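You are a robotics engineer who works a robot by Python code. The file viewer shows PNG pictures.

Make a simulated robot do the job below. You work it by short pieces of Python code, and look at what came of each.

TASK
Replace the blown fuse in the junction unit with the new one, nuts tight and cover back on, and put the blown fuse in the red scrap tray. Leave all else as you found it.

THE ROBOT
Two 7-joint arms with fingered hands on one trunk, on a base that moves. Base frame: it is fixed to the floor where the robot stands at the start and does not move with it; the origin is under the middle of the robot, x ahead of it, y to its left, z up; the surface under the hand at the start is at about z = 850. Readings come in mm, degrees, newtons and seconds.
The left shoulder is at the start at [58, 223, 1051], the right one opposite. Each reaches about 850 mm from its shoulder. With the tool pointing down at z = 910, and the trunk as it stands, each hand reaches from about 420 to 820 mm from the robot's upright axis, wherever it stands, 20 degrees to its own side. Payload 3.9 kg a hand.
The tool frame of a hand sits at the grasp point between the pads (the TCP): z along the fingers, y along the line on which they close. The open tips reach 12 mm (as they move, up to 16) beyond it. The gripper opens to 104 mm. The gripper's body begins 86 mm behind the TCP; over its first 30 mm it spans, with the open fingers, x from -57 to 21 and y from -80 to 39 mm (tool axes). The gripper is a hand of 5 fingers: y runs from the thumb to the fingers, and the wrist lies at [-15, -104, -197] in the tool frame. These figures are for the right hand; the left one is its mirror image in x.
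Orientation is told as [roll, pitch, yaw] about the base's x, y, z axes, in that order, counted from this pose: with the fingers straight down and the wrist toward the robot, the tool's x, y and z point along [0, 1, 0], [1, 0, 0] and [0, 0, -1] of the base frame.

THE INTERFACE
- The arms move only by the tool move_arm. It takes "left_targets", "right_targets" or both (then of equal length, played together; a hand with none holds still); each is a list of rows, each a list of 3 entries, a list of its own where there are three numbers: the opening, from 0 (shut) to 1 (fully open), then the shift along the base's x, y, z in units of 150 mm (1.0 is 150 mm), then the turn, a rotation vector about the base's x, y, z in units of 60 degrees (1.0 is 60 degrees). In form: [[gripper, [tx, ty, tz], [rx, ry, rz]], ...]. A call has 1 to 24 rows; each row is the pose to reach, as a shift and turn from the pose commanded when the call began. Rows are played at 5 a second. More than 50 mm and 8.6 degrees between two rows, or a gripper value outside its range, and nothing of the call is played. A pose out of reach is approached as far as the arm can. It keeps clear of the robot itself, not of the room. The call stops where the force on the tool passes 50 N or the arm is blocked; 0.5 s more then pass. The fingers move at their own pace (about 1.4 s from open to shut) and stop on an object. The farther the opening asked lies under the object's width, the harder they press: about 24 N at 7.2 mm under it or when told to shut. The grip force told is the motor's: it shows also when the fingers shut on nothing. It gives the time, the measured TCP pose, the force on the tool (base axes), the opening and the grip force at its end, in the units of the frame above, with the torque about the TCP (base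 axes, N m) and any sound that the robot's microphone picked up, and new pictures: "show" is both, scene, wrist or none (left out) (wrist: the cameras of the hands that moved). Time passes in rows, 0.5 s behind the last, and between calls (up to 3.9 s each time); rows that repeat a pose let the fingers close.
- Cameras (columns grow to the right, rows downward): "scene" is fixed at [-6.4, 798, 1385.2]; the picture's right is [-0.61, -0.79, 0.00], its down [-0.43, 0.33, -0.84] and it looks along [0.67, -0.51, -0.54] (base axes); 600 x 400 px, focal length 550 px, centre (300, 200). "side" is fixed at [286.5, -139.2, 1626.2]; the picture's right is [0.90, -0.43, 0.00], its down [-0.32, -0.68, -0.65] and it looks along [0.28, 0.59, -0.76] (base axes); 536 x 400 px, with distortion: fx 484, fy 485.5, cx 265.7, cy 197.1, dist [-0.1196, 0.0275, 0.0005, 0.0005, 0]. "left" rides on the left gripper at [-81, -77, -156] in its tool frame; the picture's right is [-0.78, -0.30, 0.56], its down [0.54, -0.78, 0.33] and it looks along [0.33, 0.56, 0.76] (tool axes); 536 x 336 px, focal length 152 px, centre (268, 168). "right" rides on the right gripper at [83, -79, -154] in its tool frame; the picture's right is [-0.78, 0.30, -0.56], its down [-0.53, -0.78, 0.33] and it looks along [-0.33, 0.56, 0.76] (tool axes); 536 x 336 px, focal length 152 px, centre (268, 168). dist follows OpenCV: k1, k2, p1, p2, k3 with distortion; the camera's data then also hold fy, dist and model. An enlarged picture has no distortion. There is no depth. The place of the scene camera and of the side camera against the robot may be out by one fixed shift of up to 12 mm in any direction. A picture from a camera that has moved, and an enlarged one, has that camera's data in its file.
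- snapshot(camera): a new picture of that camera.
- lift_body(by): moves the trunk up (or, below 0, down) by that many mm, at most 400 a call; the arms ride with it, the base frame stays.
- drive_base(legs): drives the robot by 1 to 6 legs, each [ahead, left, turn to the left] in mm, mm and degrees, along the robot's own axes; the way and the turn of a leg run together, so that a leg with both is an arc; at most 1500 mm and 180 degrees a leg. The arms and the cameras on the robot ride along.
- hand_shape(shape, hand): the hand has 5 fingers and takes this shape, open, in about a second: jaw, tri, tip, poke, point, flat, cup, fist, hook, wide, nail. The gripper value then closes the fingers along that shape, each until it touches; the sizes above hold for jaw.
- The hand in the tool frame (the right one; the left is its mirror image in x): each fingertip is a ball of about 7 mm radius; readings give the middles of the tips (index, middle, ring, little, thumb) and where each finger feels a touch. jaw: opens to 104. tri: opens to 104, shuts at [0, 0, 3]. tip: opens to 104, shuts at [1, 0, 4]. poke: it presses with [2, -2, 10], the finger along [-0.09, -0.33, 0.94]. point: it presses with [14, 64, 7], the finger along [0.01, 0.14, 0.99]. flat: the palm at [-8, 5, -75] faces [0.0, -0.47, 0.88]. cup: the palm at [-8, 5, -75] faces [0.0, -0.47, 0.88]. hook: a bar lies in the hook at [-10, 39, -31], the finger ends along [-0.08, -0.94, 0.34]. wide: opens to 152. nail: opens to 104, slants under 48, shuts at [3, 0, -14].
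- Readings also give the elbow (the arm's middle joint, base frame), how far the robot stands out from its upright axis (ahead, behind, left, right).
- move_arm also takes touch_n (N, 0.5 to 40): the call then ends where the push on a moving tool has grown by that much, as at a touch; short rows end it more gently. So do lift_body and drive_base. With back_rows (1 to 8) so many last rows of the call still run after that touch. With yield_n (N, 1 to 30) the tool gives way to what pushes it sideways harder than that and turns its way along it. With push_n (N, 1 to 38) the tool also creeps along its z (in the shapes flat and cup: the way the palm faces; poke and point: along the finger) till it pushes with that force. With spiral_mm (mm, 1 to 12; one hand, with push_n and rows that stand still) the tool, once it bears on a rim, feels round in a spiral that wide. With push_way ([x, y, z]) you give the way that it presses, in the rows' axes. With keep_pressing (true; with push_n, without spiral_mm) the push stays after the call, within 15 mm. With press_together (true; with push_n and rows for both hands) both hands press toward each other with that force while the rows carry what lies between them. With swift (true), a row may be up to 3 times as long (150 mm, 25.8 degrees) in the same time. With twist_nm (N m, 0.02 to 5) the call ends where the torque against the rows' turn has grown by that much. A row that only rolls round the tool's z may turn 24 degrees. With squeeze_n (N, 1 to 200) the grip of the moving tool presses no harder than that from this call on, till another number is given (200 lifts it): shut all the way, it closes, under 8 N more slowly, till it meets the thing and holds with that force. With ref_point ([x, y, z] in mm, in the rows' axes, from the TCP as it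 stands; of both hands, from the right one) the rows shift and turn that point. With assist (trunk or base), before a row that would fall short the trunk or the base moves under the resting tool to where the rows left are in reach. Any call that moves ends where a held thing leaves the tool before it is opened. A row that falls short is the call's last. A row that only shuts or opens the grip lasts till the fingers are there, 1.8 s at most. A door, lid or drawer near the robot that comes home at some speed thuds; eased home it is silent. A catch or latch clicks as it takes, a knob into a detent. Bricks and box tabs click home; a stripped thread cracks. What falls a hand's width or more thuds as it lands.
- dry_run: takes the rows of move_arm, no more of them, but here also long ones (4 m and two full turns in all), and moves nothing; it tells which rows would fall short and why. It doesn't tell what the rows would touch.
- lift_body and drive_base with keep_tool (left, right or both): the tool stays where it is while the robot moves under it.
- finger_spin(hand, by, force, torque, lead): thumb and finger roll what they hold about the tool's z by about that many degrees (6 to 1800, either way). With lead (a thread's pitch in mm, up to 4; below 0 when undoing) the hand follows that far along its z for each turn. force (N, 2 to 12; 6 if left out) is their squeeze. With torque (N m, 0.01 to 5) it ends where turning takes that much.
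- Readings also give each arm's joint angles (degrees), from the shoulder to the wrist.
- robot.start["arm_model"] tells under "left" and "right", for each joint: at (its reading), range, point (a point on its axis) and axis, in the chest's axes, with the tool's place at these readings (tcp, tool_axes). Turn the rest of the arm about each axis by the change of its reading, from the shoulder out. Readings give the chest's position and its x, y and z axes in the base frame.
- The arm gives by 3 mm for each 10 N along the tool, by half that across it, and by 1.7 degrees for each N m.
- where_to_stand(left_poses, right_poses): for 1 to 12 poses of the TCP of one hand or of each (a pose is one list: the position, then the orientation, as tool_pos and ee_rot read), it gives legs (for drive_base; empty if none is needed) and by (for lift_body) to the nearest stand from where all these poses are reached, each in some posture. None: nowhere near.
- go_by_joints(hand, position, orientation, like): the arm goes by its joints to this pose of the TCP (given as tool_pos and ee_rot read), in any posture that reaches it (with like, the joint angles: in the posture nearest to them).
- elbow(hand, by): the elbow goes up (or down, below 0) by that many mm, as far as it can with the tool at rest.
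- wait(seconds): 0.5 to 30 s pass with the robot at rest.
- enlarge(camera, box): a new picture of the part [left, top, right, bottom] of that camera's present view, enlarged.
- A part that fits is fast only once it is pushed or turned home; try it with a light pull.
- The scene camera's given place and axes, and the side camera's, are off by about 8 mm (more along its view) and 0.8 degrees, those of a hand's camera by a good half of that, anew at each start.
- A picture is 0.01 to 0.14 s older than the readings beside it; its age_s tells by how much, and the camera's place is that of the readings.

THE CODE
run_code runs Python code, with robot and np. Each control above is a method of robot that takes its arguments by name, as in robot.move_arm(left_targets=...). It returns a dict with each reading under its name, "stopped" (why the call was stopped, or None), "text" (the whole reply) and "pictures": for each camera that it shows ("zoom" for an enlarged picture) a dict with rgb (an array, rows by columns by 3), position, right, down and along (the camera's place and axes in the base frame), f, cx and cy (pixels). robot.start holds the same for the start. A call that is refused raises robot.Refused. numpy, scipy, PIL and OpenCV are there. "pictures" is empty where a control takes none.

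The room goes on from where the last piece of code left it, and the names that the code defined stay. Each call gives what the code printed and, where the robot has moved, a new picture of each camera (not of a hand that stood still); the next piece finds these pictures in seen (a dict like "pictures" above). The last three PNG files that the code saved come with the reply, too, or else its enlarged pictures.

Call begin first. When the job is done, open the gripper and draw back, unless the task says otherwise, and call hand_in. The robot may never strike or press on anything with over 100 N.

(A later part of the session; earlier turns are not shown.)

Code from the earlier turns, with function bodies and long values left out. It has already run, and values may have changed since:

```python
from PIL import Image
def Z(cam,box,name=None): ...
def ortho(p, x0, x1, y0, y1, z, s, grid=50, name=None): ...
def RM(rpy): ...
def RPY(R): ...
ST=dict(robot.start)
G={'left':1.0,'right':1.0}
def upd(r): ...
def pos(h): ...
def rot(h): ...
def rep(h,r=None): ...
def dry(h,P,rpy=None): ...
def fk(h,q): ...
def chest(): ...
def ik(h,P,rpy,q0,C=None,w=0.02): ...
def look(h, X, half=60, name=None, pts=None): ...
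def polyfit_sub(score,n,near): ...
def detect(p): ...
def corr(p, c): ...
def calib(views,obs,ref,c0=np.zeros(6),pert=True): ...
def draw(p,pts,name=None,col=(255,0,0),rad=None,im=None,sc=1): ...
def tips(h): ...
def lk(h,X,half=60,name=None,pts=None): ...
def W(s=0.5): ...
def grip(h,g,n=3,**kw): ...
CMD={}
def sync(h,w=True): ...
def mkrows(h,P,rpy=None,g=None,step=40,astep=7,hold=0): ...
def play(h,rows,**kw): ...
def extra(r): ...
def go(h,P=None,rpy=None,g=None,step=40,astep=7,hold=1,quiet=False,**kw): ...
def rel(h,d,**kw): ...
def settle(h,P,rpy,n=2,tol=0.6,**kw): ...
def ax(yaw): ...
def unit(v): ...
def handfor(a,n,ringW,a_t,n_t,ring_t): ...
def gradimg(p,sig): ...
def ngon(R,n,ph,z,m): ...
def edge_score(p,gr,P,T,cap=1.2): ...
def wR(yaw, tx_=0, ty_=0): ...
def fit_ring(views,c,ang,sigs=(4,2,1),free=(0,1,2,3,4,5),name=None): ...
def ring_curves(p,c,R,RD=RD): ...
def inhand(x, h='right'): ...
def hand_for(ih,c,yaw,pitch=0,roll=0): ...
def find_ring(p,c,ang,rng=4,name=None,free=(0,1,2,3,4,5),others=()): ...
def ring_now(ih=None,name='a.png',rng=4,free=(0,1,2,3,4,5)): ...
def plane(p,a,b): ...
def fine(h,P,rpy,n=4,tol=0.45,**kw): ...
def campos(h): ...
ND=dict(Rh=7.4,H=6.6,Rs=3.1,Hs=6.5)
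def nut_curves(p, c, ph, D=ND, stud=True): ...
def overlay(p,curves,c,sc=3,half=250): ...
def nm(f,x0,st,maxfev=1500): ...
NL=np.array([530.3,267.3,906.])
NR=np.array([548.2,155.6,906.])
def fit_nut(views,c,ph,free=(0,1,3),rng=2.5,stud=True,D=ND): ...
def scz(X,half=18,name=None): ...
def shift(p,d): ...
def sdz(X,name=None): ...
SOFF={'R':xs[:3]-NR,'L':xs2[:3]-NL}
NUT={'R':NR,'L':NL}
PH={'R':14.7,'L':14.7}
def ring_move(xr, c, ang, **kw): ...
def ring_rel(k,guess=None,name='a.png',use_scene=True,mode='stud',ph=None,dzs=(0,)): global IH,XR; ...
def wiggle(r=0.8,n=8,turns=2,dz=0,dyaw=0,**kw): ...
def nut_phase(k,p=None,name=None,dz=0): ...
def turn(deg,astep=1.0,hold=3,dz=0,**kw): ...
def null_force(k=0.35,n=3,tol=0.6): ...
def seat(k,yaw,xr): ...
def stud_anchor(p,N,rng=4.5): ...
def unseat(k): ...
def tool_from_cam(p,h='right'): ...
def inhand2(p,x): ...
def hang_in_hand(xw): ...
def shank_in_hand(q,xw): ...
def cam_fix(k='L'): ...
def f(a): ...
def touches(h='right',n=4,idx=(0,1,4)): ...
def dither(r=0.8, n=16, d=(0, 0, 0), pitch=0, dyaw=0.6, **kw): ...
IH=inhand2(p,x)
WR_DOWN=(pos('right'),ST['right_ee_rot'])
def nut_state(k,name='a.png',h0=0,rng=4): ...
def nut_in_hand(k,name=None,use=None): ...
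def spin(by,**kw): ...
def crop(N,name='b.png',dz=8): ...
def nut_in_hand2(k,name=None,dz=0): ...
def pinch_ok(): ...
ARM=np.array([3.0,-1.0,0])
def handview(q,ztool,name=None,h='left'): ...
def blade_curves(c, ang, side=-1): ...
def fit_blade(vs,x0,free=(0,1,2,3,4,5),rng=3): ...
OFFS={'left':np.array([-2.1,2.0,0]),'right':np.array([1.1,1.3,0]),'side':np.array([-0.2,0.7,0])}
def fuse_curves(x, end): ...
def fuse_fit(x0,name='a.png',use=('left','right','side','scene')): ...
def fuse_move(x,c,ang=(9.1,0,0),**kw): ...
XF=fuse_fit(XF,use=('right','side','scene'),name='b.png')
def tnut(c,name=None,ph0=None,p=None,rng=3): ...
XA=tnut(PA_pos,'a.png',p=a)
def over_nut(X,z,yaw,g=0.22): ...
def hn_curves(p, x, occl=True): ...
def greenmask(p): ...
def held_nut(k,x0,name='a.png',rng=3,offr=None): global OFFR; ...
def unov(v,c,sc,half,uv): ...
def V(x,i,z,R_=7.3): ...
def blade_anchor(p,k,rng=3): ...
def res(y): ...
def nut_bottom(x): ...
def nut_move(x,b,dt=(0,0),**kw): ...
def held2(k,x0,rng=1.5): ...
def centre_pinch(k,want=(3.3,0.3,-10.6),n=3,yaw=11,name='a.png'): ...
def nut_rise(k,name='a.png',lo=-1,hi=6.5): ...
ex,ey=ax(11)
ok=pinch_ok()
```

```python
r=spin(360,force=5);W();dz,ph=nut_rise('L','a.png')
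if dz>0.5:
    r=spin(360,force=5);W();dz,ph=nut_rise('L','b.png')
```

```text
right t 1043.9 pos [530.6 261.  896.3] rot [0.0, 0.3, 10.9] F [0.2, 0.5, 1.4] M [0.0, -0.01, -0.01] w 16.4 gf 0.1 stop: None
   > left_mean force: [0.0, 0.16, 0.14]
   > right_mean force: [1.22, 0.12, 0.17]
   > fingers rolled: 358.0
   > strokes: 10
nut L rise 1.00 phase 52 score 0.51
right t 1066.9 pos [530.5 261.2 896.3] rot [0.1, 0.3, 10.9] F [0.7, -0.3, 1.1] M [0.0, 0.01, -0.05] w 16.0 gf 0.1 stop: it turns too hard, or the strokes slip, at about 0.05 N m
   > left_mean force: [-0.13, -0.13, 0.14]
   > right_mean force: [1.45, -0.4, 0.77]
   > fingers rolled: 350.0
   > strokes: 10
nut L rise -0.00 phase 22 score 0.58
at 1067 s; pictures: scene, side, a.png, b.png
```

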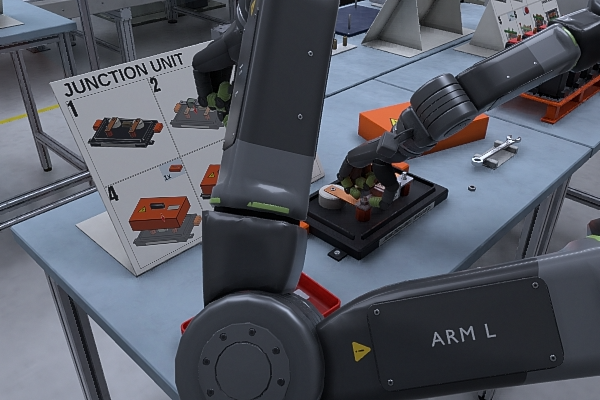

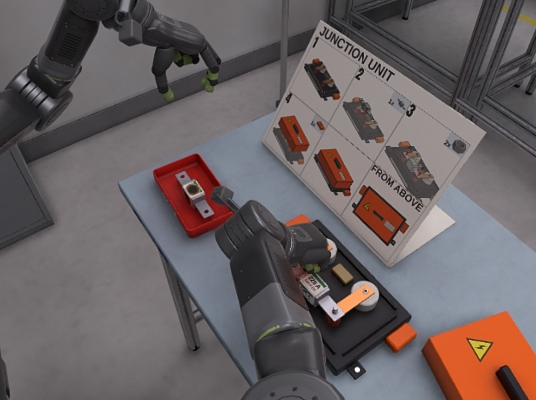

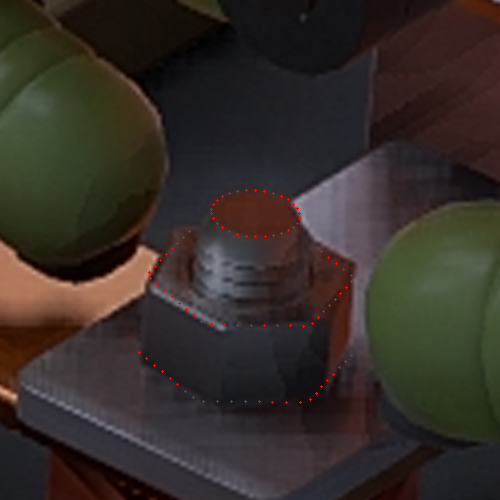

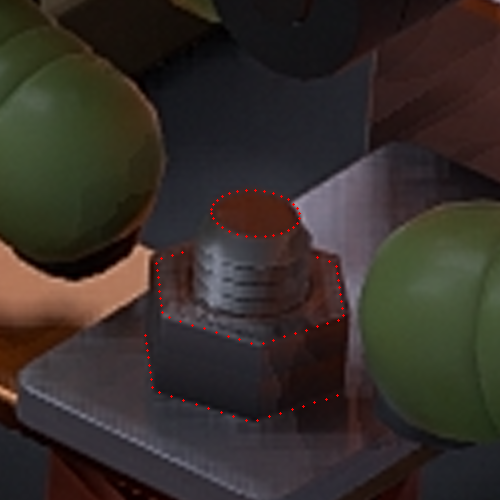

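```python
r=spin(60,force=9);W();dz,ph=nut_rise('L','a.png',hi=1.5)
grip('right',0.22,n=2)
rel('right',[0,0,25],step=5,touch_n=3,quiet=True);W()
print(nut_phase('L',name='b.png'))
```

```text
right t 1075.0 pos [530.5 261.1 896.3] rot [0.0, 0.3, 10.9] F [-0.5, -0.4, -0.6] M [0.01, -0.01, 0.02] w 16.7 gf 0.1 stop: it turns too hard, or the strokes slip, at about 0.07 N m
   > left_mean force: [-0.01, 0.05, 0.16]
   > right_mean force: [0.87, -0.39, 0.69]
   > fingers rolled: 52.0
   > strokes: 2
nut L rise -0.00 phase 22 score 0.58
right t 1076.3 pos [530.6 261.2 896.5] rot [0.0, 0.2, 10.9] F [-0.3, 0.4, 0.3] M [0.02, 0.04, 0.02] w 22.5 gf 0.1 stop: None
   > left_mean force: [0.0, -0.09, 0.08]
   > right_mean force: [0.0, 0.37, -0.14]
(49.0, np.float64(0.38), 0.34)
at 1078 s; pictures: scene, right, side, a.png, b.png
```

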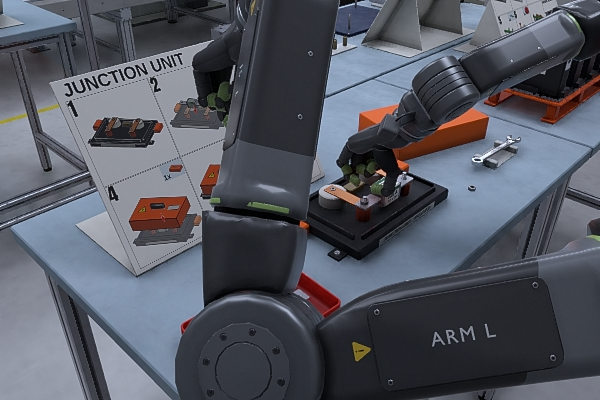

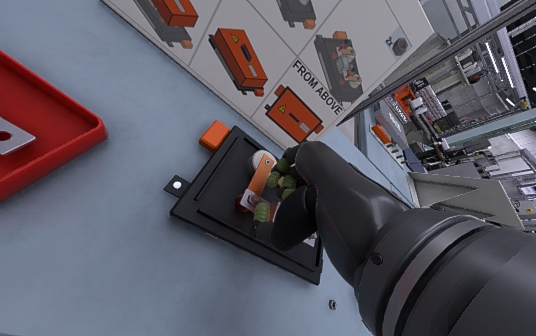

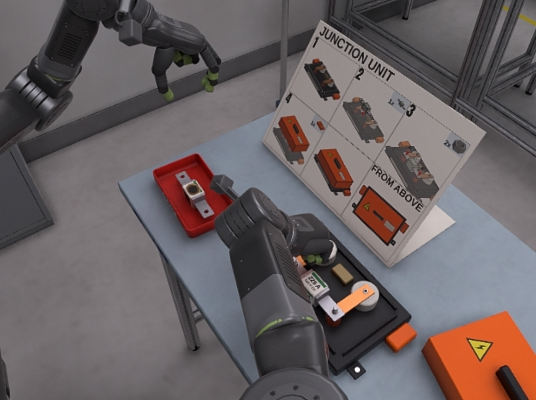

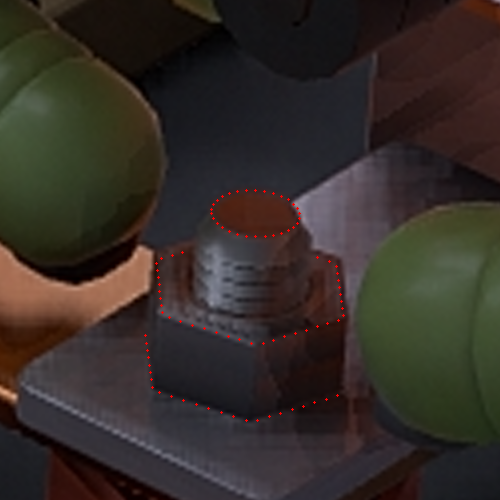

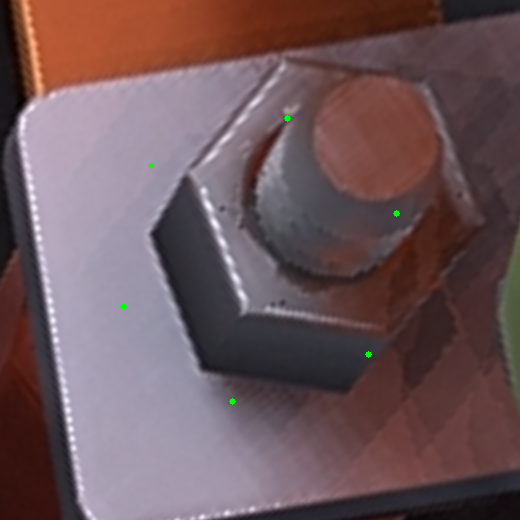

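```python
yw=24
rel('right',[0,0,35],step=15,quiet=True)
go('right',over_nut(XA,955,yw),[0,0,yw],g=0.22,step=25,quiet=True)
go('right',over_nut(XA,880,yw),[0,0,yw],g=0.22,step=20,quiet=True)
settle('right',over_nut(XA,858,yw),[0,0,yw],step=10,touch_n=3)
XA=tnut(XA,'a.png',ph0=XA[3]);print(ST['right_fingertips'])
lk('right',XA[:3],half=25,name='b.png');
```

```text
right t 1086.7 pos [503.6   9.6 857.4] rot [-0.1, -0.1, 24.0] F [0.0, 0.2, 0.5] M [0.0, 0.03, -0.01] w 22.5 gf 0.1 stop: None
nut [502.4  13.9 856.3  53.3] sc 0.57 in hand [ 4.3 -1.4  2. ]
[[3.5, 19.4, -13.0], [-8.0, -3.2, -46.9], [-24.8, -6.7, -55.3], [-37.2, -8.3, -60.2], [2.5, -19.3, -15.2]]
at 1087 s; pictures: scene, right, side, a.png, b.png
```

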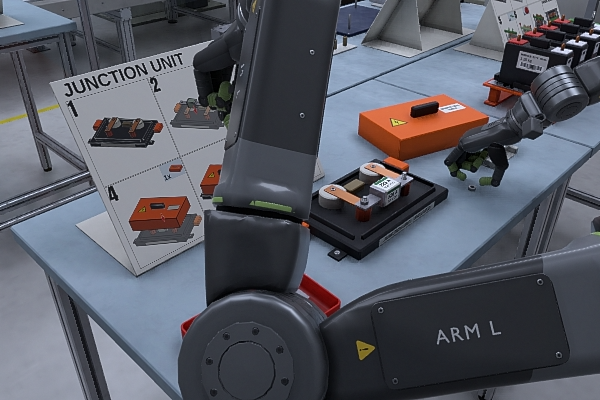

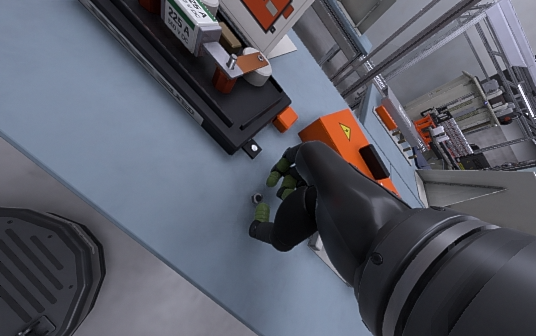

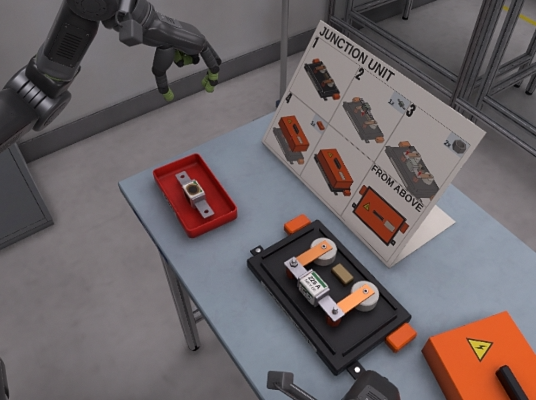

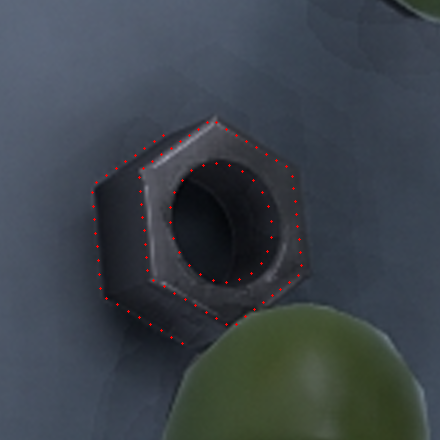

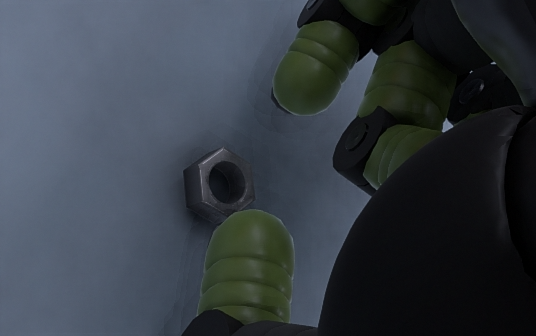

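```python
def fuse_refit():
    global XF
    x=XF.copy();x[4:]=0;x[2]=899.8
    V_=[(shift(sdz(NR),OFFS['side']),-1),(shift(scz(NL+[0,0,8]),SOFF['L']),1),(shift(scz(NR+[0,0,8]),SOFF['R']),-1)]
    grs=[gradimg(v,1.3) for v,e in V_]
    def sc(x):
        t=0
        for (v,e),g in zip(V_,grs):
            P,T,w=fuse_curves(x,e);w=w.copy();w[:36]=0;t+=(edge_score(v,g,P,T)*w).sum()/w.sum()
        return t
    g=np.arange(-1.5,1.6,.5);x=max((x+[a,b,0,c,0,0] for a in g for b in g for c in(-1,-.5,0,.5,1)),key=sc)
    r=nm(lambda d:-sc(x+[d[0],d[1],0,d[2],0,0]),np.zeros(3),np.array([.2,.2,.2]));XF=x+[r.x[0],r.x[1],0,r.x[2],0,0]
    print(XF,-r.fun/3)
    Image.fromarray(np.hstack([overlay(v,[fuse_curves(XF,e)],NUT['L' if e>0 else 'R'],2,170) for v,e in V_])).save('c.png')
fuse_refit()
ex,ey=ax(yw)
rel('right',ex*0.5-ey*0.3+[0,0,-11],step=4,touch_n=3,quiet=True);W();rep('right')
XA=tnut(XA,None,ph0=XA[3])
r=play('right',[[0.22,[0,0,0],[0,0,0]]]*8,push_n=3);rep('right');extra(r)
XA=tnut(XA,'b.png',ph0=XA[3]);print(ST['right_fingertips'])
```

```text
[538.7 211.1 899.8   9.3   0.    0. ] 1.0616040260449113
right t 1088.2 pos [505.4  12.8 847. ] rot [0.0, -0.1, 24.1] F [-0.2, 0.1, -0.2] M [0.01, -0.03, 0.01] w 22.5 gf 0.1 stop: None
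nut [502.   13.5 856.3  54.3] sc 0.54 in hand [ 3.2 -1.4 -8.6]
right t 1089.9 pos [503.9  11.  843.1] rot [0.0, -0.3, 24.1] F [0.5, 0.0, 3.0] M [0.02, -0.03, 0.01] w 22.5 gf 0.1 stop: None
   > left_mean force: [0.17, 0.04, 0.04]
   > right_mean force: [0.43, -0.31, 1.51]
   > right_touch: [[5.4, 13.1, -7.6], -, -, -, -]
nut [501.4  13.5 856.3  53.9] sc 0.53 in hand [  3.2  -1.5 -12.7]
[[1.9, 17.4, -13.8], [-8.0, -3.2, -46.9], [-24.8, -6.7, -55.3], [-37.2, -8.3, -60.2], [2.5, -19.3, -15.2]]
at 1090 s; pictures: scene, right, side, c.png, b.png
```

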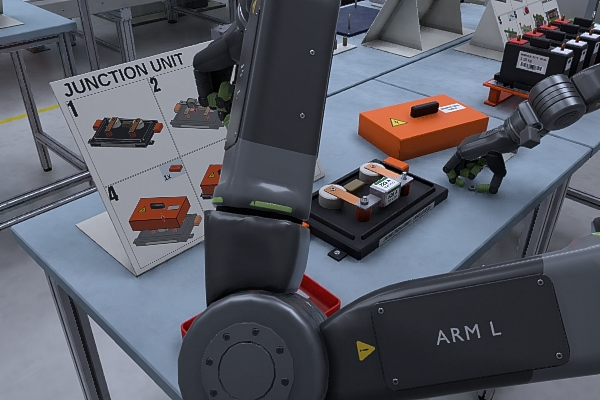

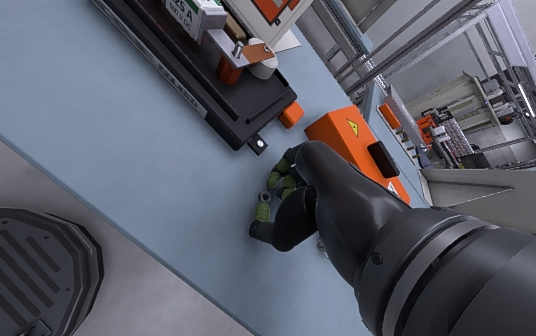

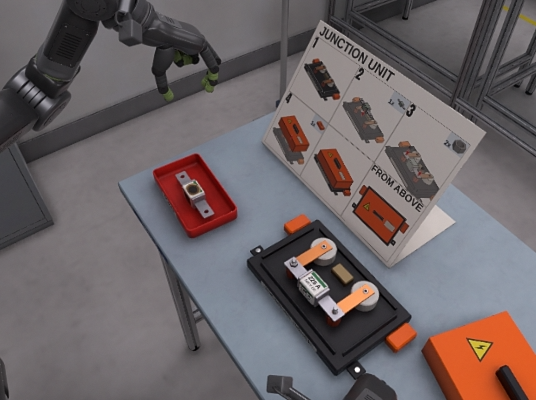

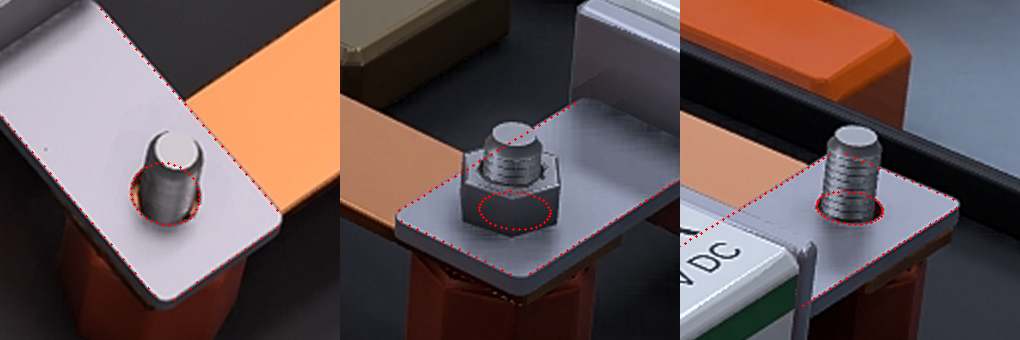

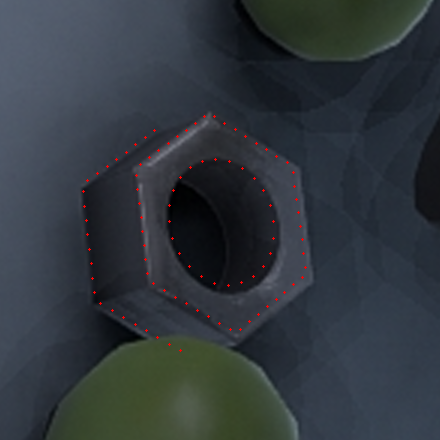

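```python
r=play('right',[[0.0,[0,0,0],[0,0,0]]]*6,push_n=3,squeeze_n=4);rep('right');extra(r)
r=rel('right',[0,0,32],step=8,hold=0)
t=r.get('right_touch')
if t and t[0] is not None and t[4] is not None and ST['right_grip_width']>7.5 and not r['stopped']:
    go('right',[508,30,945],[0,0,17],step=22,hold=0,quiet=True)
    go('right',over_nut(NR,935,11),[0,0,11],step=22,hold=0,quiet=True)
    go('right',over_nut(NR,915,11),[0,0,11],step=7,hold=1)
    XN=held2('R',np.r_[pos('right')+rot('right')@[3,0,-11],41,0,0],rng=3)
else:
    lk('right',pos('right')+rot('right')@[3,0,-12],half=25,name='b.png')
```

```text
right t 1091.5 pos [503.7  10.7 842.7] rot [0.1, -0.3, 24.0] F [0.3, -0.2, 3.7] M [0.04, -0.05, 0.0] w 9.6 gf 4.2 stop: None
   > left_mean force: [-0.29, -0.15, -0.05]
   > right_mean force: [0.43, -0.17, 3.27]
   > right_touch: [[3.7, 7.7, -10.6], -, -, -, [3.4, -8.0, -15.0]]
right t 1092.9 pos [503.1  10.4 874.4] rot [0.4, 0.0, 24.0] F [0.4, 0.2, 0.3] M [0.0, 0.03, 0.02] w 9.2 gf 3.7 stop: None
   > right_touch: [[3.3, 5.4, -11.5], -, -, -, [3.0, -8.2, -12.1]]
right t 1097.2 pos [549.4 152.8 913.4] rot [0.1, 0.4, 11.2] F [-0.1, -0.3, -0.2] M [-0.02, 0.01, -0.02] w 8.4 gf 4.1 stop: None
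   > right_touch: [[1.6, 4.9, -9.9], -, -, -, [3.0, -8.1, -11.4]]
nut top - stud top [ 0.9   0.23 12.11] ph,tilt [41.43 -2.37 -1.18] sc 0.45 in hand [  2.69   0.55 -10.01] off [ 0.6  -1.53]
bottom [ 1.  -0.   5.9]
at 1097 s; pictures: scene, right, side, a.png
```

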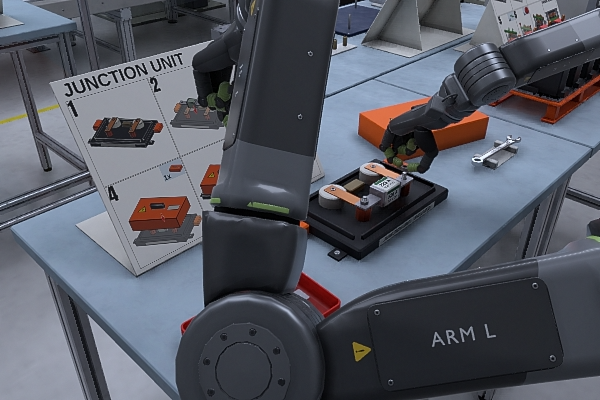

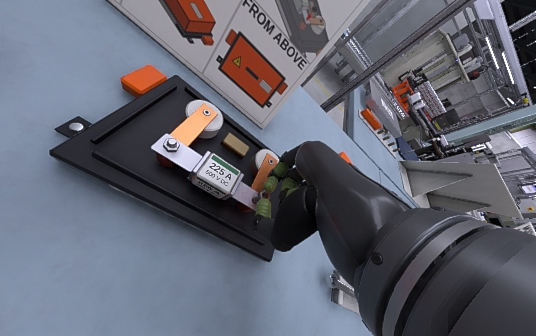

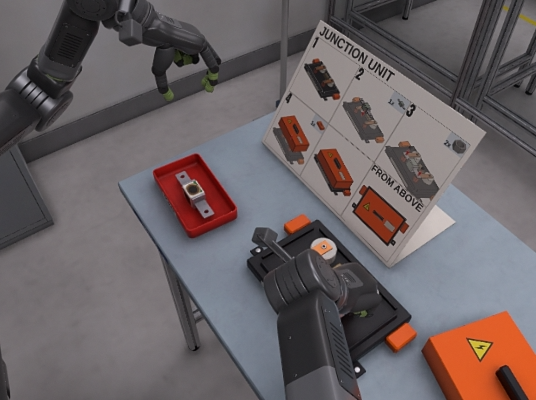

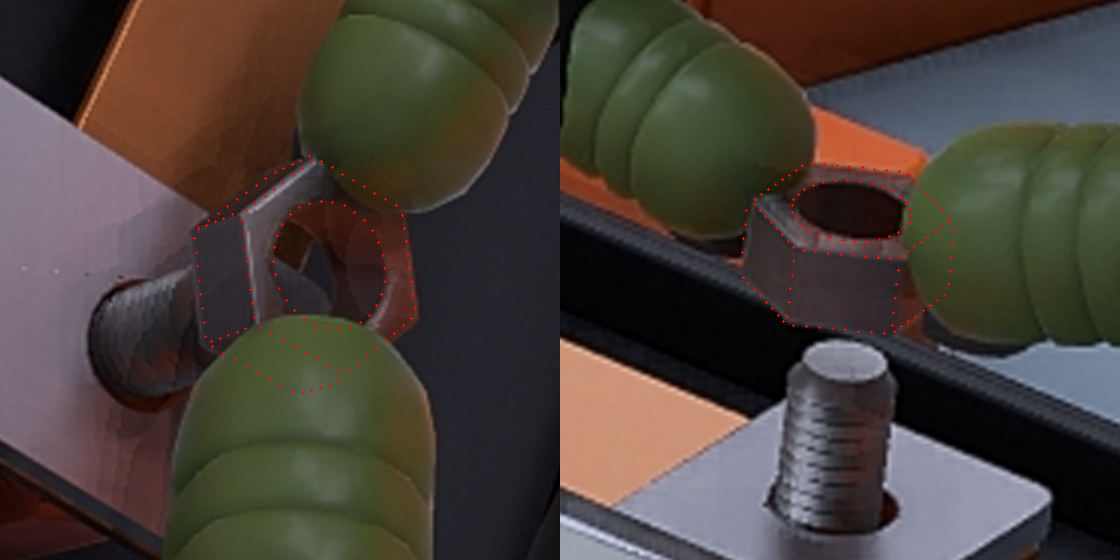

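```python
xg=nut_move(XN,NR+[0,0,6.1+2.0],dt=(1,1),quiet=True,step=2)
XN=held2('R',xg,rng=2)
b=nut_bottom(XN)-NR-[0,0,6.1]
if np.abs(b[:2]).max()<1.6:
    xg=nut_move(XN,NR+[0,0,6.1-4],touch_n=1.5,step=1.0)
    XN=held2('R',xg,rng=2)
```

```text
nut top - stud top [-0.21  0.56  7.63] ph,tilt [40.96 -1.5  -0.34] sc 0.50 in hand [  3.     0.18 -10.52] off [0.58 0.66]
bottom [-0.2  0.4  1.4]
right t 1099.7 pos [547.8 153.  905.1] rot [1.0, 1.1, 11.2] F [-0.2, 0.5, 0.0] M [0.01, 0.01, -0.02] w 8.4 gf 3.9 stop: None
   > right_touch: [[2.0, 4.9, -10.6], -, -, -, [2.6, -7.2, -12.1]]
nut top - stud top [-0.14  0.28  3.79] ph,tilt [41.8   0.47 -0.43] sc 0.50 in hand [  3.     0.25 -10.21] off [-0.9  0.1]
bottom [-0.1  0.3 -2.4]
at 1100 s; pictures: scene, right, side, a.png
```

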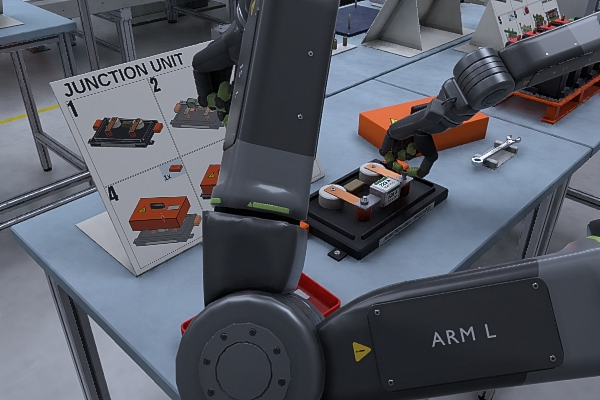

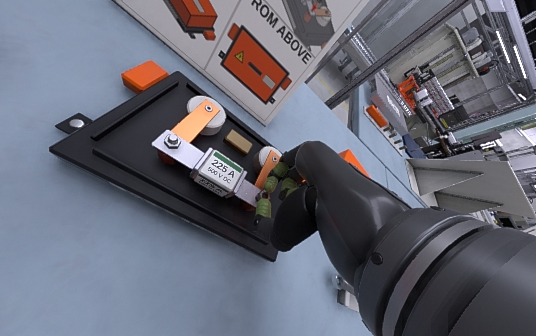

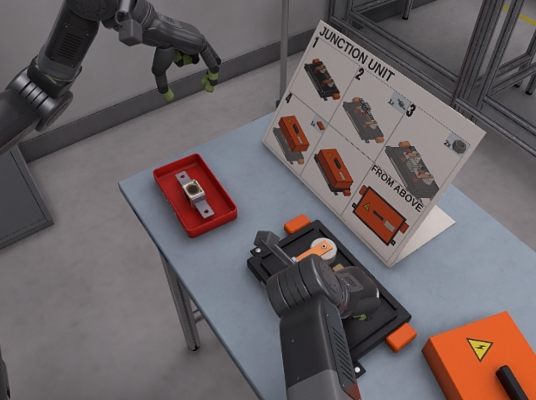

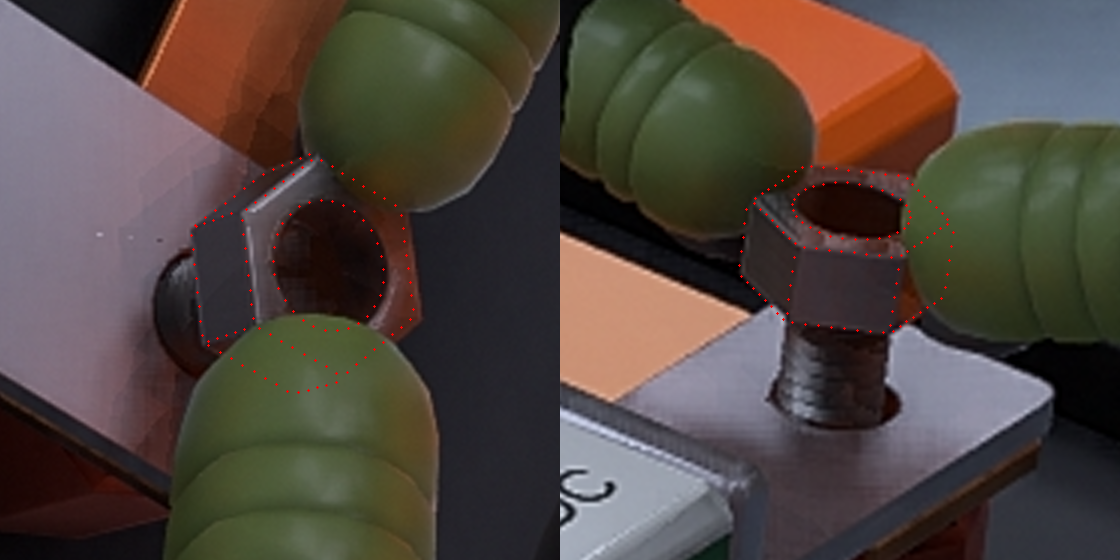

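```python
rel('right',[0,0,-3.2],step=1,touch_n=1.5,hold=1)
grip('right',0.2,n=4);W()
nut_rise('R','a.png',lo=3,hi=8)
def centre_pinch(k,want=(3.3,0.3,-10.6),n=3,name='b.png'):
    N=NUT[k]
    for i in range(n):
        p=lk('right',N+[0,0,3],half=16);off,s=blade_anchor(p,k);q=shift(p,off)
        Pt,Rt=tool_from_cam(q);v=Rt.T@(N-Pt);print('seat top in hand',v,'off',off[:2],'sc %.2f'%s,'z',pos('right')[2])
        e=v-np.array(want)
        if (abs(e[0])<0.9 and abs(e[1])<0.9 and abs(e[2])<0.8) or i==n-1: break
        d=rot('right')@e;rel('right',d*0.8,step=2,touch_n=2,quiet=True,hold=2);W()
    if name: draw(q,Pt+np.array(ST['right_fingertips'])[[0,4]]@Rt.T,name,rad=7,col=(0,255,255),im=draw(q,[N+[0,0,ND['Hs']]],rad=3,sc=2),sc=2)
    return v
v=centre_pinch('R',n=1)
```

```text
right t 1101.3 pos [547.6 153.6 901.3] rot [1.0, 1.1, 11.2] F [1.5, 0.5, 0.0] M [0.03, 0.01, -0.01] w 8.4 gf 3.4 stop: stopped in row 5 (right hand): the force on the tool changed by as much as was asked; the commanded pose now lies on the row's line, as far along as the tool got
   > right_touch: [[1.7, 5.2, -10.0], -, -, -, [3.0, -7.8, -10.9]]
   > stopped in row 5 (right hand): the force on the tool changed by as much as was asked; the commanded pose now lies on the row's line, as far along as the tool got
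right t 1103.2 pos [547.2 153.7 901.3] rot [1.0, 1.1, 11.2] F [0.6, -0.7, -0.7] M [0.0, -0.02, 0.0] w 20.8 gf 0.1 stop: None
   > left_mean force: [-0.01, 0.02, -0.04]
   > right_mean force: [0.39, -0.29, 0.18]
nut R rise 5.00 phase 42 score 0.92
seat top in hand [ 2.3  0.6 -3.7] off [0.  0.1] sc 0.62 z 901.3
at 1104 s; pictures: scene, right, side, a.png, b.png
```

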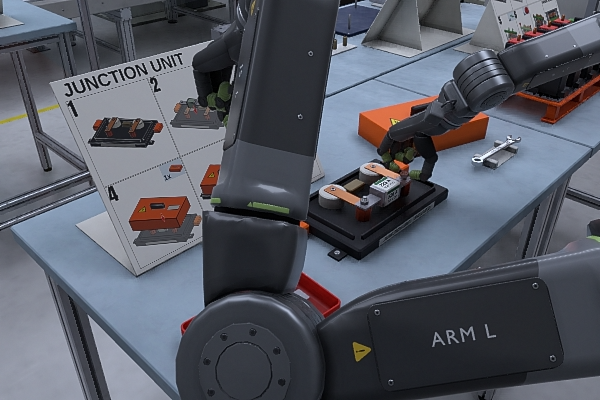

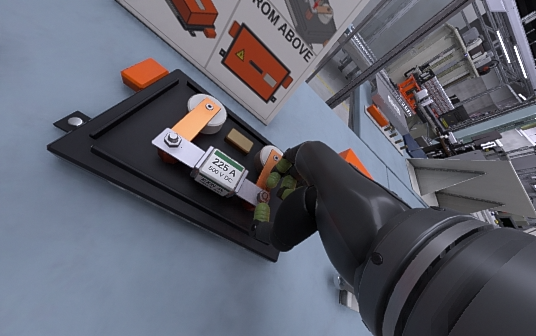

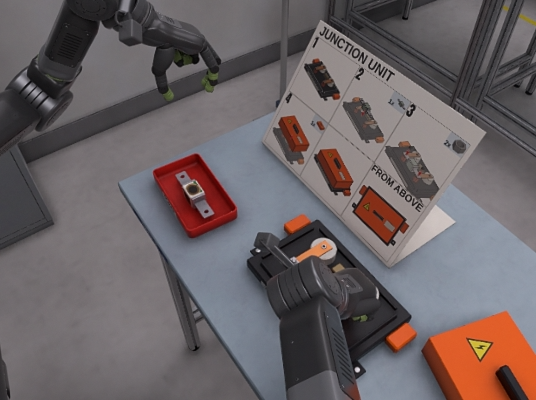

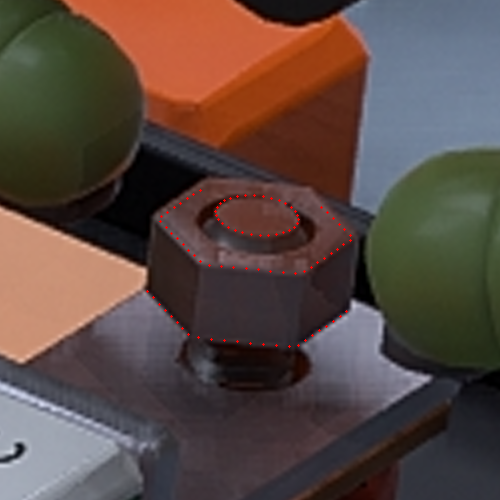

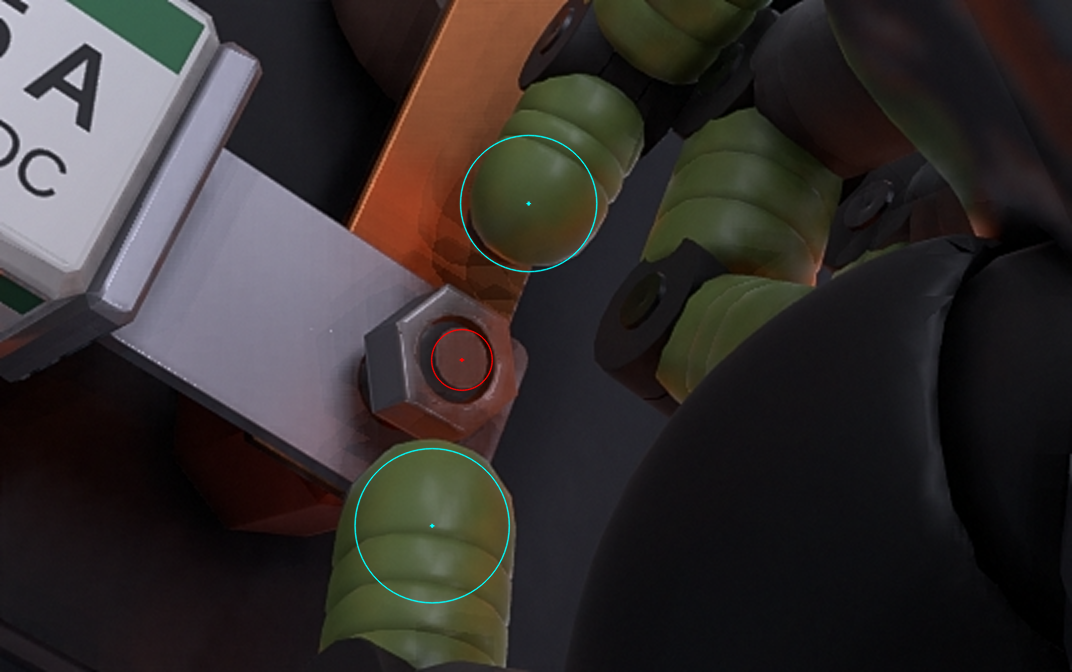

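```python
go('right',CMD['right'][0]+[0,0,-4.3],[0,0,11],step=1.5,astep=1,quiet=True,touch_n=2,hold=2);W()
v=centre_pinch('R',want=(3.3,0.0,-9.3),n=3)
ok=pinch_ok();print(ok)
if ok:
    r=spin(360,force=5)
    W();nut_rise('R')
```

```text
seat top in hand [ 2.9  0.7 -9.1] off [ 0.3 -0. ] sc 0.66 z 897.2
right t 1107.0 pos [547.8 152.4 897.2] rot [-0.1, -0.3, 11.1] F [-0.1, -0.5, -0.2] M [0.01, -0.02, -0.02] w 8.9 gf 3.9 stop: None
   > left_mean force: [-0.15, -0.08, -0.13]
   > right_mean force: [0.18, -0.15, 0.27]
   > right_touch: [[4.4, 5.3, -13.7], -, -, -, [3.6, -7.4, -14.8]]
touch [[3.6, 4.8, -13.5], [2.8, -7.8, -15.2]] F [-0.6 -0.3  0.1] w 8.9 gf 4.3
True
right t 1130.5 pos [548.7 152.9 897.9] rot [-0.1, -0.2, 11.1] F [-1.0, 0.2, -1.0] M [0.01, 0.05, -0.02] w 15.2 gf 0.1 stop: None
   > fingers rolled: 358.0
   > strokes: 11
nut R rise 3.40 phase 22 score 0.76
at 1131 s; pictures: scene, right, side, b.png, a.png
```

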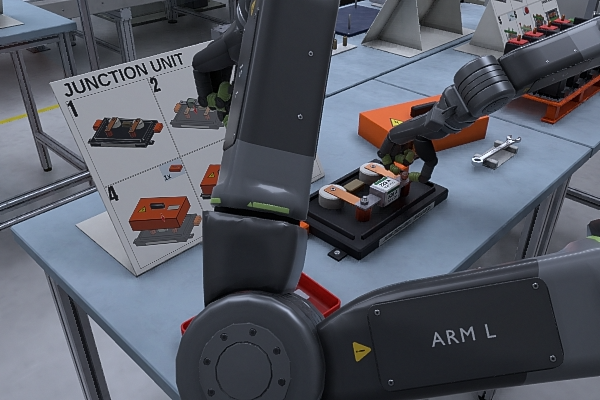

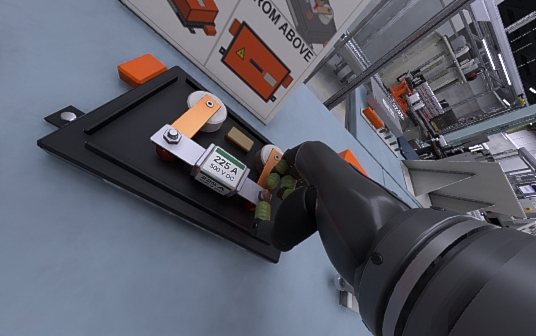

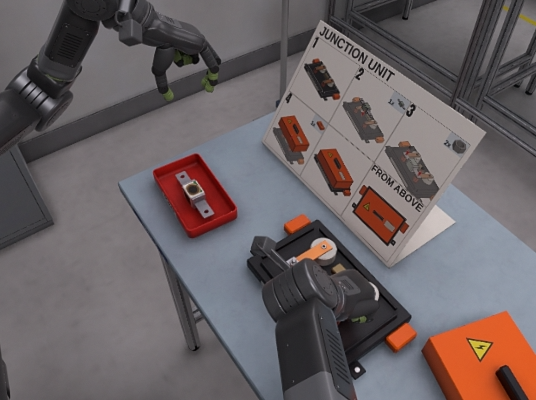

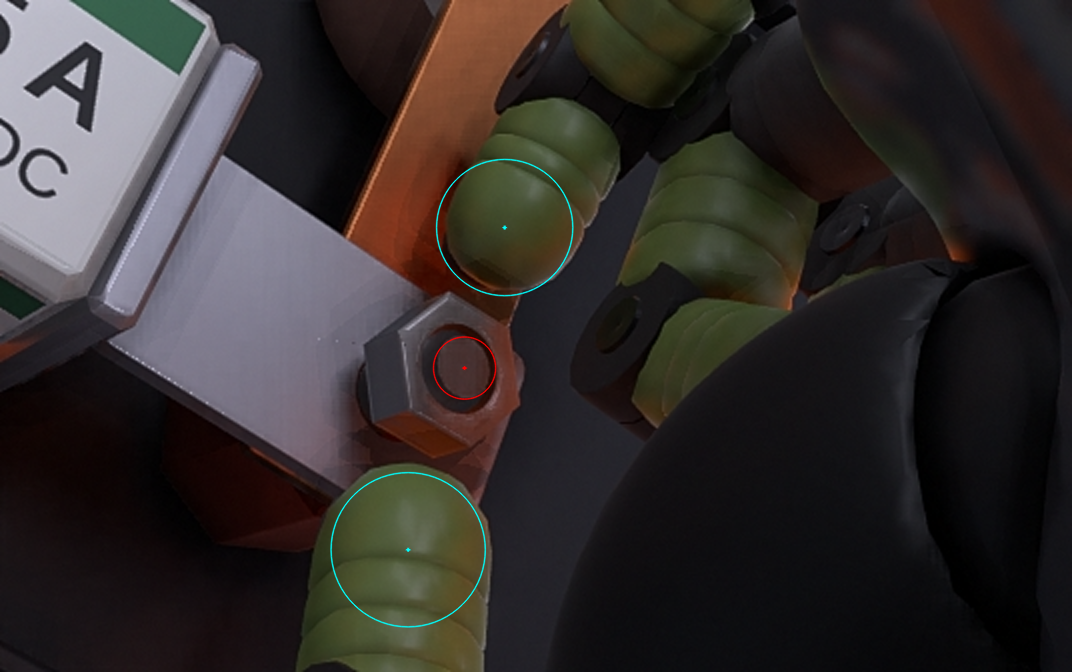

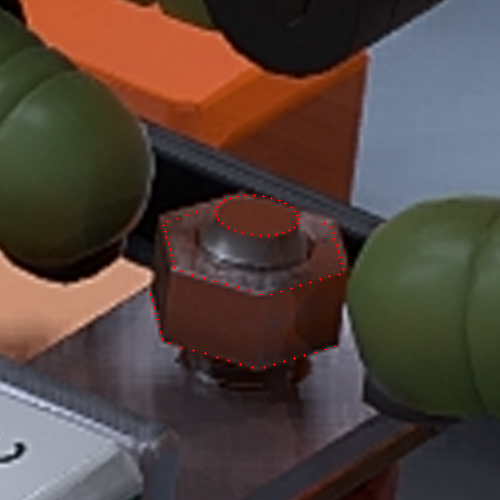

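```python
grip('right',0.19,n=2)
ex,ey=ax(11)
rel('right',-0.7*ey+[0,0,-1.2],step=1.2,quiet=True,hold=2);W()
ok=pinch_ok();print(ok)
if ok:
    for i in range(3):
        r=spin(360,force=5);W();dz,ph=nut_rise('R','a.png')
        if r['stopped']: break
```

```text
right t 1131.6 pos [548.8 153.  898.1] rot [-0.1, -0.3, 11.2] F [-0.8, 0.0, 0.5] M [0.01, 0.01, 0.02] w 19.1 gf 0.1 stop: None
   > left_mean force: [0.19, 0.16, 0.49]
   > right_mean force: [0.21, 0.05, 0.04]
right t 1134.4 pos [548.  152.1 896.3] rot [-0.1, -0.2, 11.1] F [1.5, -0.2, -0.7] M [0.01, 0.08, 0.01] w 10.5 gf 2.7 stop: None
   > left_mean force: [0.11, -0.24, -0.31]
   > right_mean force: [0.31, -0.02, -0.15]
   > right_touch: [[4.8, 5.8, -13.1], -, -, -, [3.1, -8.0, -14.9]]
touch [[5.6, 6.2, -13.2], [3.2, -8.1, -15.0]] F [ 1.8 -0.3  0.1] w 10.5 gf 3.0
True
right t 1157.9 pos [547.5 152.1 896.1] rot [-0.1, -0.2, 11.1] F [0.1, 0.0, 0.6] M [0.0, 0.0, 0.0] w 16.8 gf 0.0 stop: None
   > fingers rolled: 363.0
   > strokes: 11
nut R rise 2.20 phase 52 score 0.65
right t 1183.4 pos [547.7 152.3 896.1] rot [-0.1, -0.2, 11.1] F [-0.1, -0.2, -0.3] M [-0.02, 0.02, -0.01] w 16.6 gf 0.1 stop: None
   > left_mean force: [-0.03, -0.02, 0.11]
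   > right_mean force: [1.56, 0.32, 0.23]
   > fingers rolled: 359.0
   > strokes: 11
nut R rise 0.20 phase 10 score 0.54
right t 1193.1 pos [547.7 152.4 896.2] rot [-0.1, -0.2, 11.2] F [0.2, 0.4, -0.3] M [0.02, -0.01, 0.02] w 16.1 gf 0.0 stop: it turns too hard, or the strokes slip, at about 0.09 N m
   > left_mean force: [0.09, -0.21, 0.18]
   > right_mean force: [1.32, 0.18, 1.17]
   > fingers rolled: 102.0
   > strokes: 3
nut R rise -0.00 phase 18 score 0.63
at 1194 s; pictures: scene, side, a.png
```

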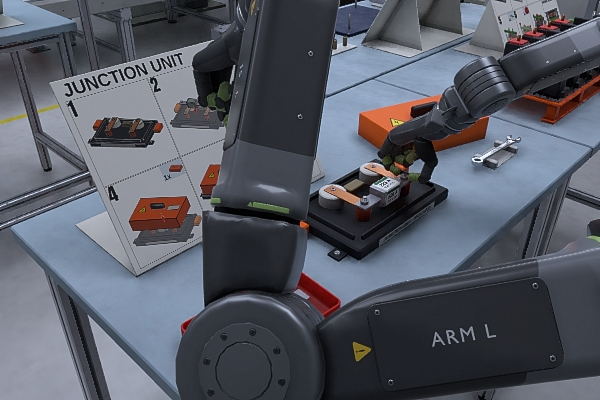

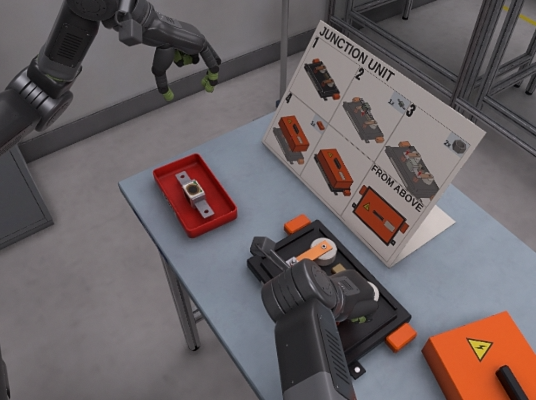

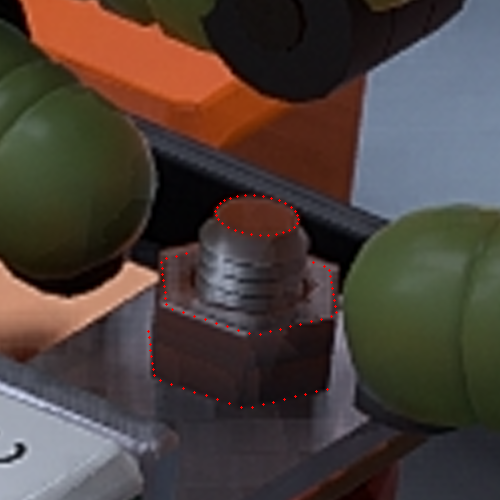

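```python
grip('right',0.22,n=2)
rel('right',[0,0,25],step=5,touch_n=3,quiet=True)
go('right',[530,60,990],[0,0,5],step=20,quiet=True);W()
for k in 'LR':
    N=NUT[k];p=lk('right',N+[0,0,3],half=14);s=scz(N+[0,0,8])
    x,sc=fit_nut([p],N,20,rng=3);x2,sc2=fit_nut([s],N,20,rng=3);print(k,x-np.r_[N,0],sc,x2-np.r_[N,0],sc2)
    Image.fromarray(np.hstack([overlay(p,[nut_curves(p,x[:3],x[3])],N,4,200),overlay(s,[nut_curves(s,x2[:3],x2[3])],N,4,200)])).save(k+'.png')
Z('side',[255,10,495,275],'c.png');
```

```text
right t 1194.3 pos [547.8 152.3 896.3] rot [-0.1, -0.3, 11.1] F [0.4, -0.4, 1.0] M [-0.01, 0.0, -0.01] w 22.3 gf 0.0 stop: None
   > left_mean force: [0.14, 0.19, 0.18]
   > right_mean force: [-0.15, -0.1, -0.18]
L [ 0.   1.2  0.  20.6] 0.922198050427328 [ 0.3 -1.4  0.  21. ] 0.9731151854839286
R [ 0.   1.3  0.  13.5] 1.0538448320505767 [ 0.4 -0.3  0.  15.3] 1.0985970409359722
at 1198 s; pictures: scene, right, side, L.png, R.png, c.png
```

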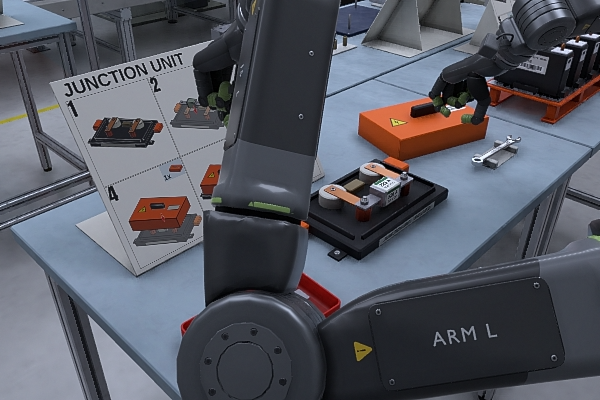

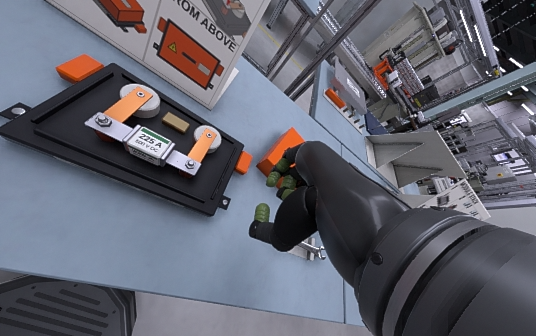

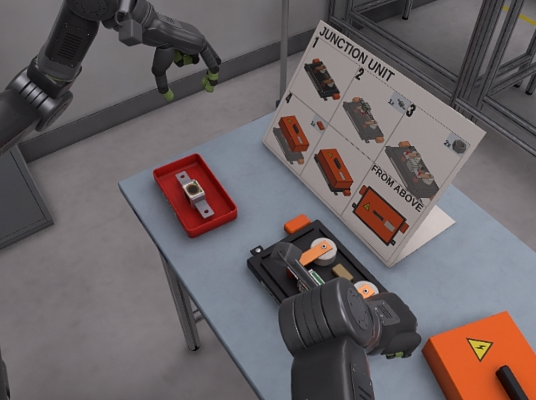

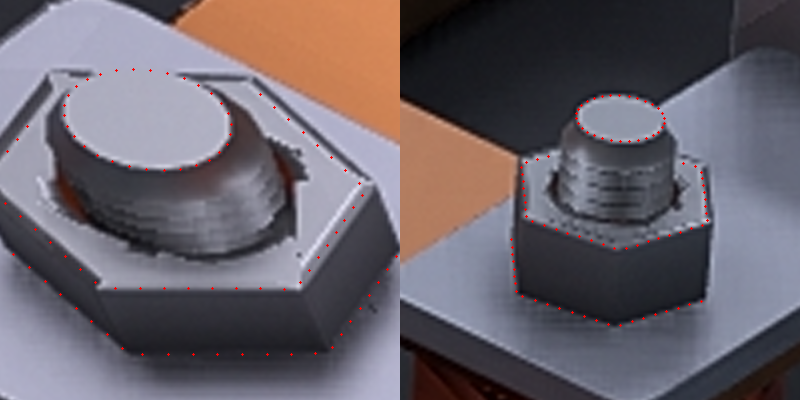

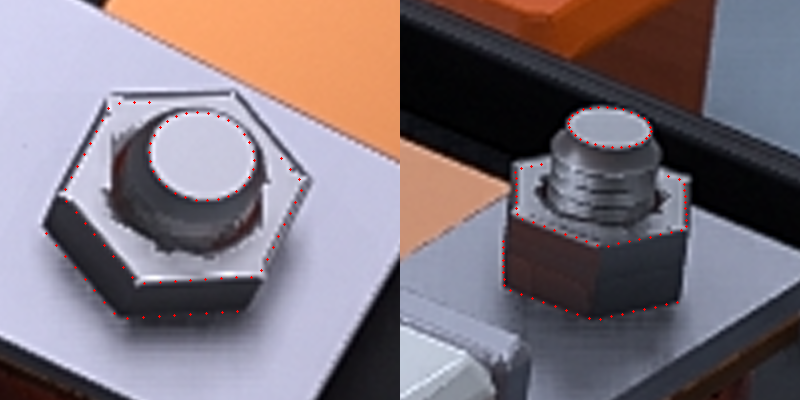

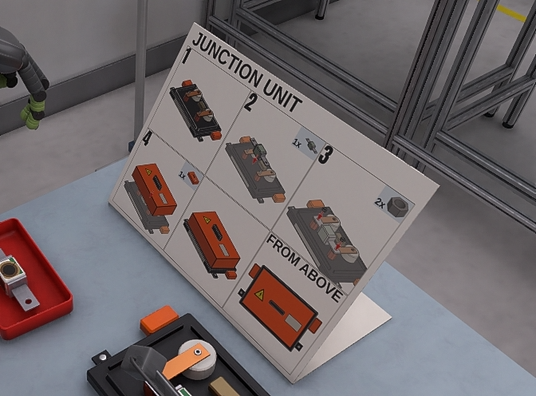

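```python
PH['L']=20.8;PH['R']=14.3
print(WR_DOWN,IH,ARM)
go('right',[530,-110,980],[0,0,8.8],step=25,quiet=True)
r=upd(robot.hand_shape(shape='tri',hand='right'));G['right']=1.0
grip('right',0.2,n=8,squeeze_n=5)
go('right',[556,-134,930],[0,0,8.8],step=15,quiet=True);W()
p=lk('right',[544,-55,871.4],half=14);xw,s=find_ring(p,[544,-55,871.4],[8.8,0,0],4,'a.png');print(xw,s)
xw2,s=find_ring(p,[544,-55,871.4],[8.8,0,0],4,None,free=(0,1,3));print(xw2,s)
q=lk('right',[552,-100,868],half=70,name='b.png');ortho(q,520,590,-190,-35,868,5,10,'c.png');
```

```text
(array([ 554.8, -132.1,  872.6]), [-0.6, 0.2, 4.6]) (array([77.8, -4.8, -3.6]), array([[ 1. , -0.1, -0. ],
       [-0.1, -1. ,  0. ],
       [-0. , -0. , -1. ]])) [ 3. -1.  0.]
right t 1205.0 pos [ 529.3 -111.2  980.6] rot [0.2, 0.1, 8.6] F [0.0, -1.5, 0.7] M [0.01, -0.01, -0.01] w 21.4 gf 0.0 stop: None
   > left_mean force: [0.03, 0.08, 0.14]
   > right_mean force: [0.11, 0.12, 0.02]
[546.1 -55.5 873.    7.9   0.2   0.8] 0.9866965350989592
[546.6 -55.4 871.4   6.6   0.    0. ] 0.9775792915202908
at 1207 s; pictures: scene, right, side, a.png, b.png, c.png
```

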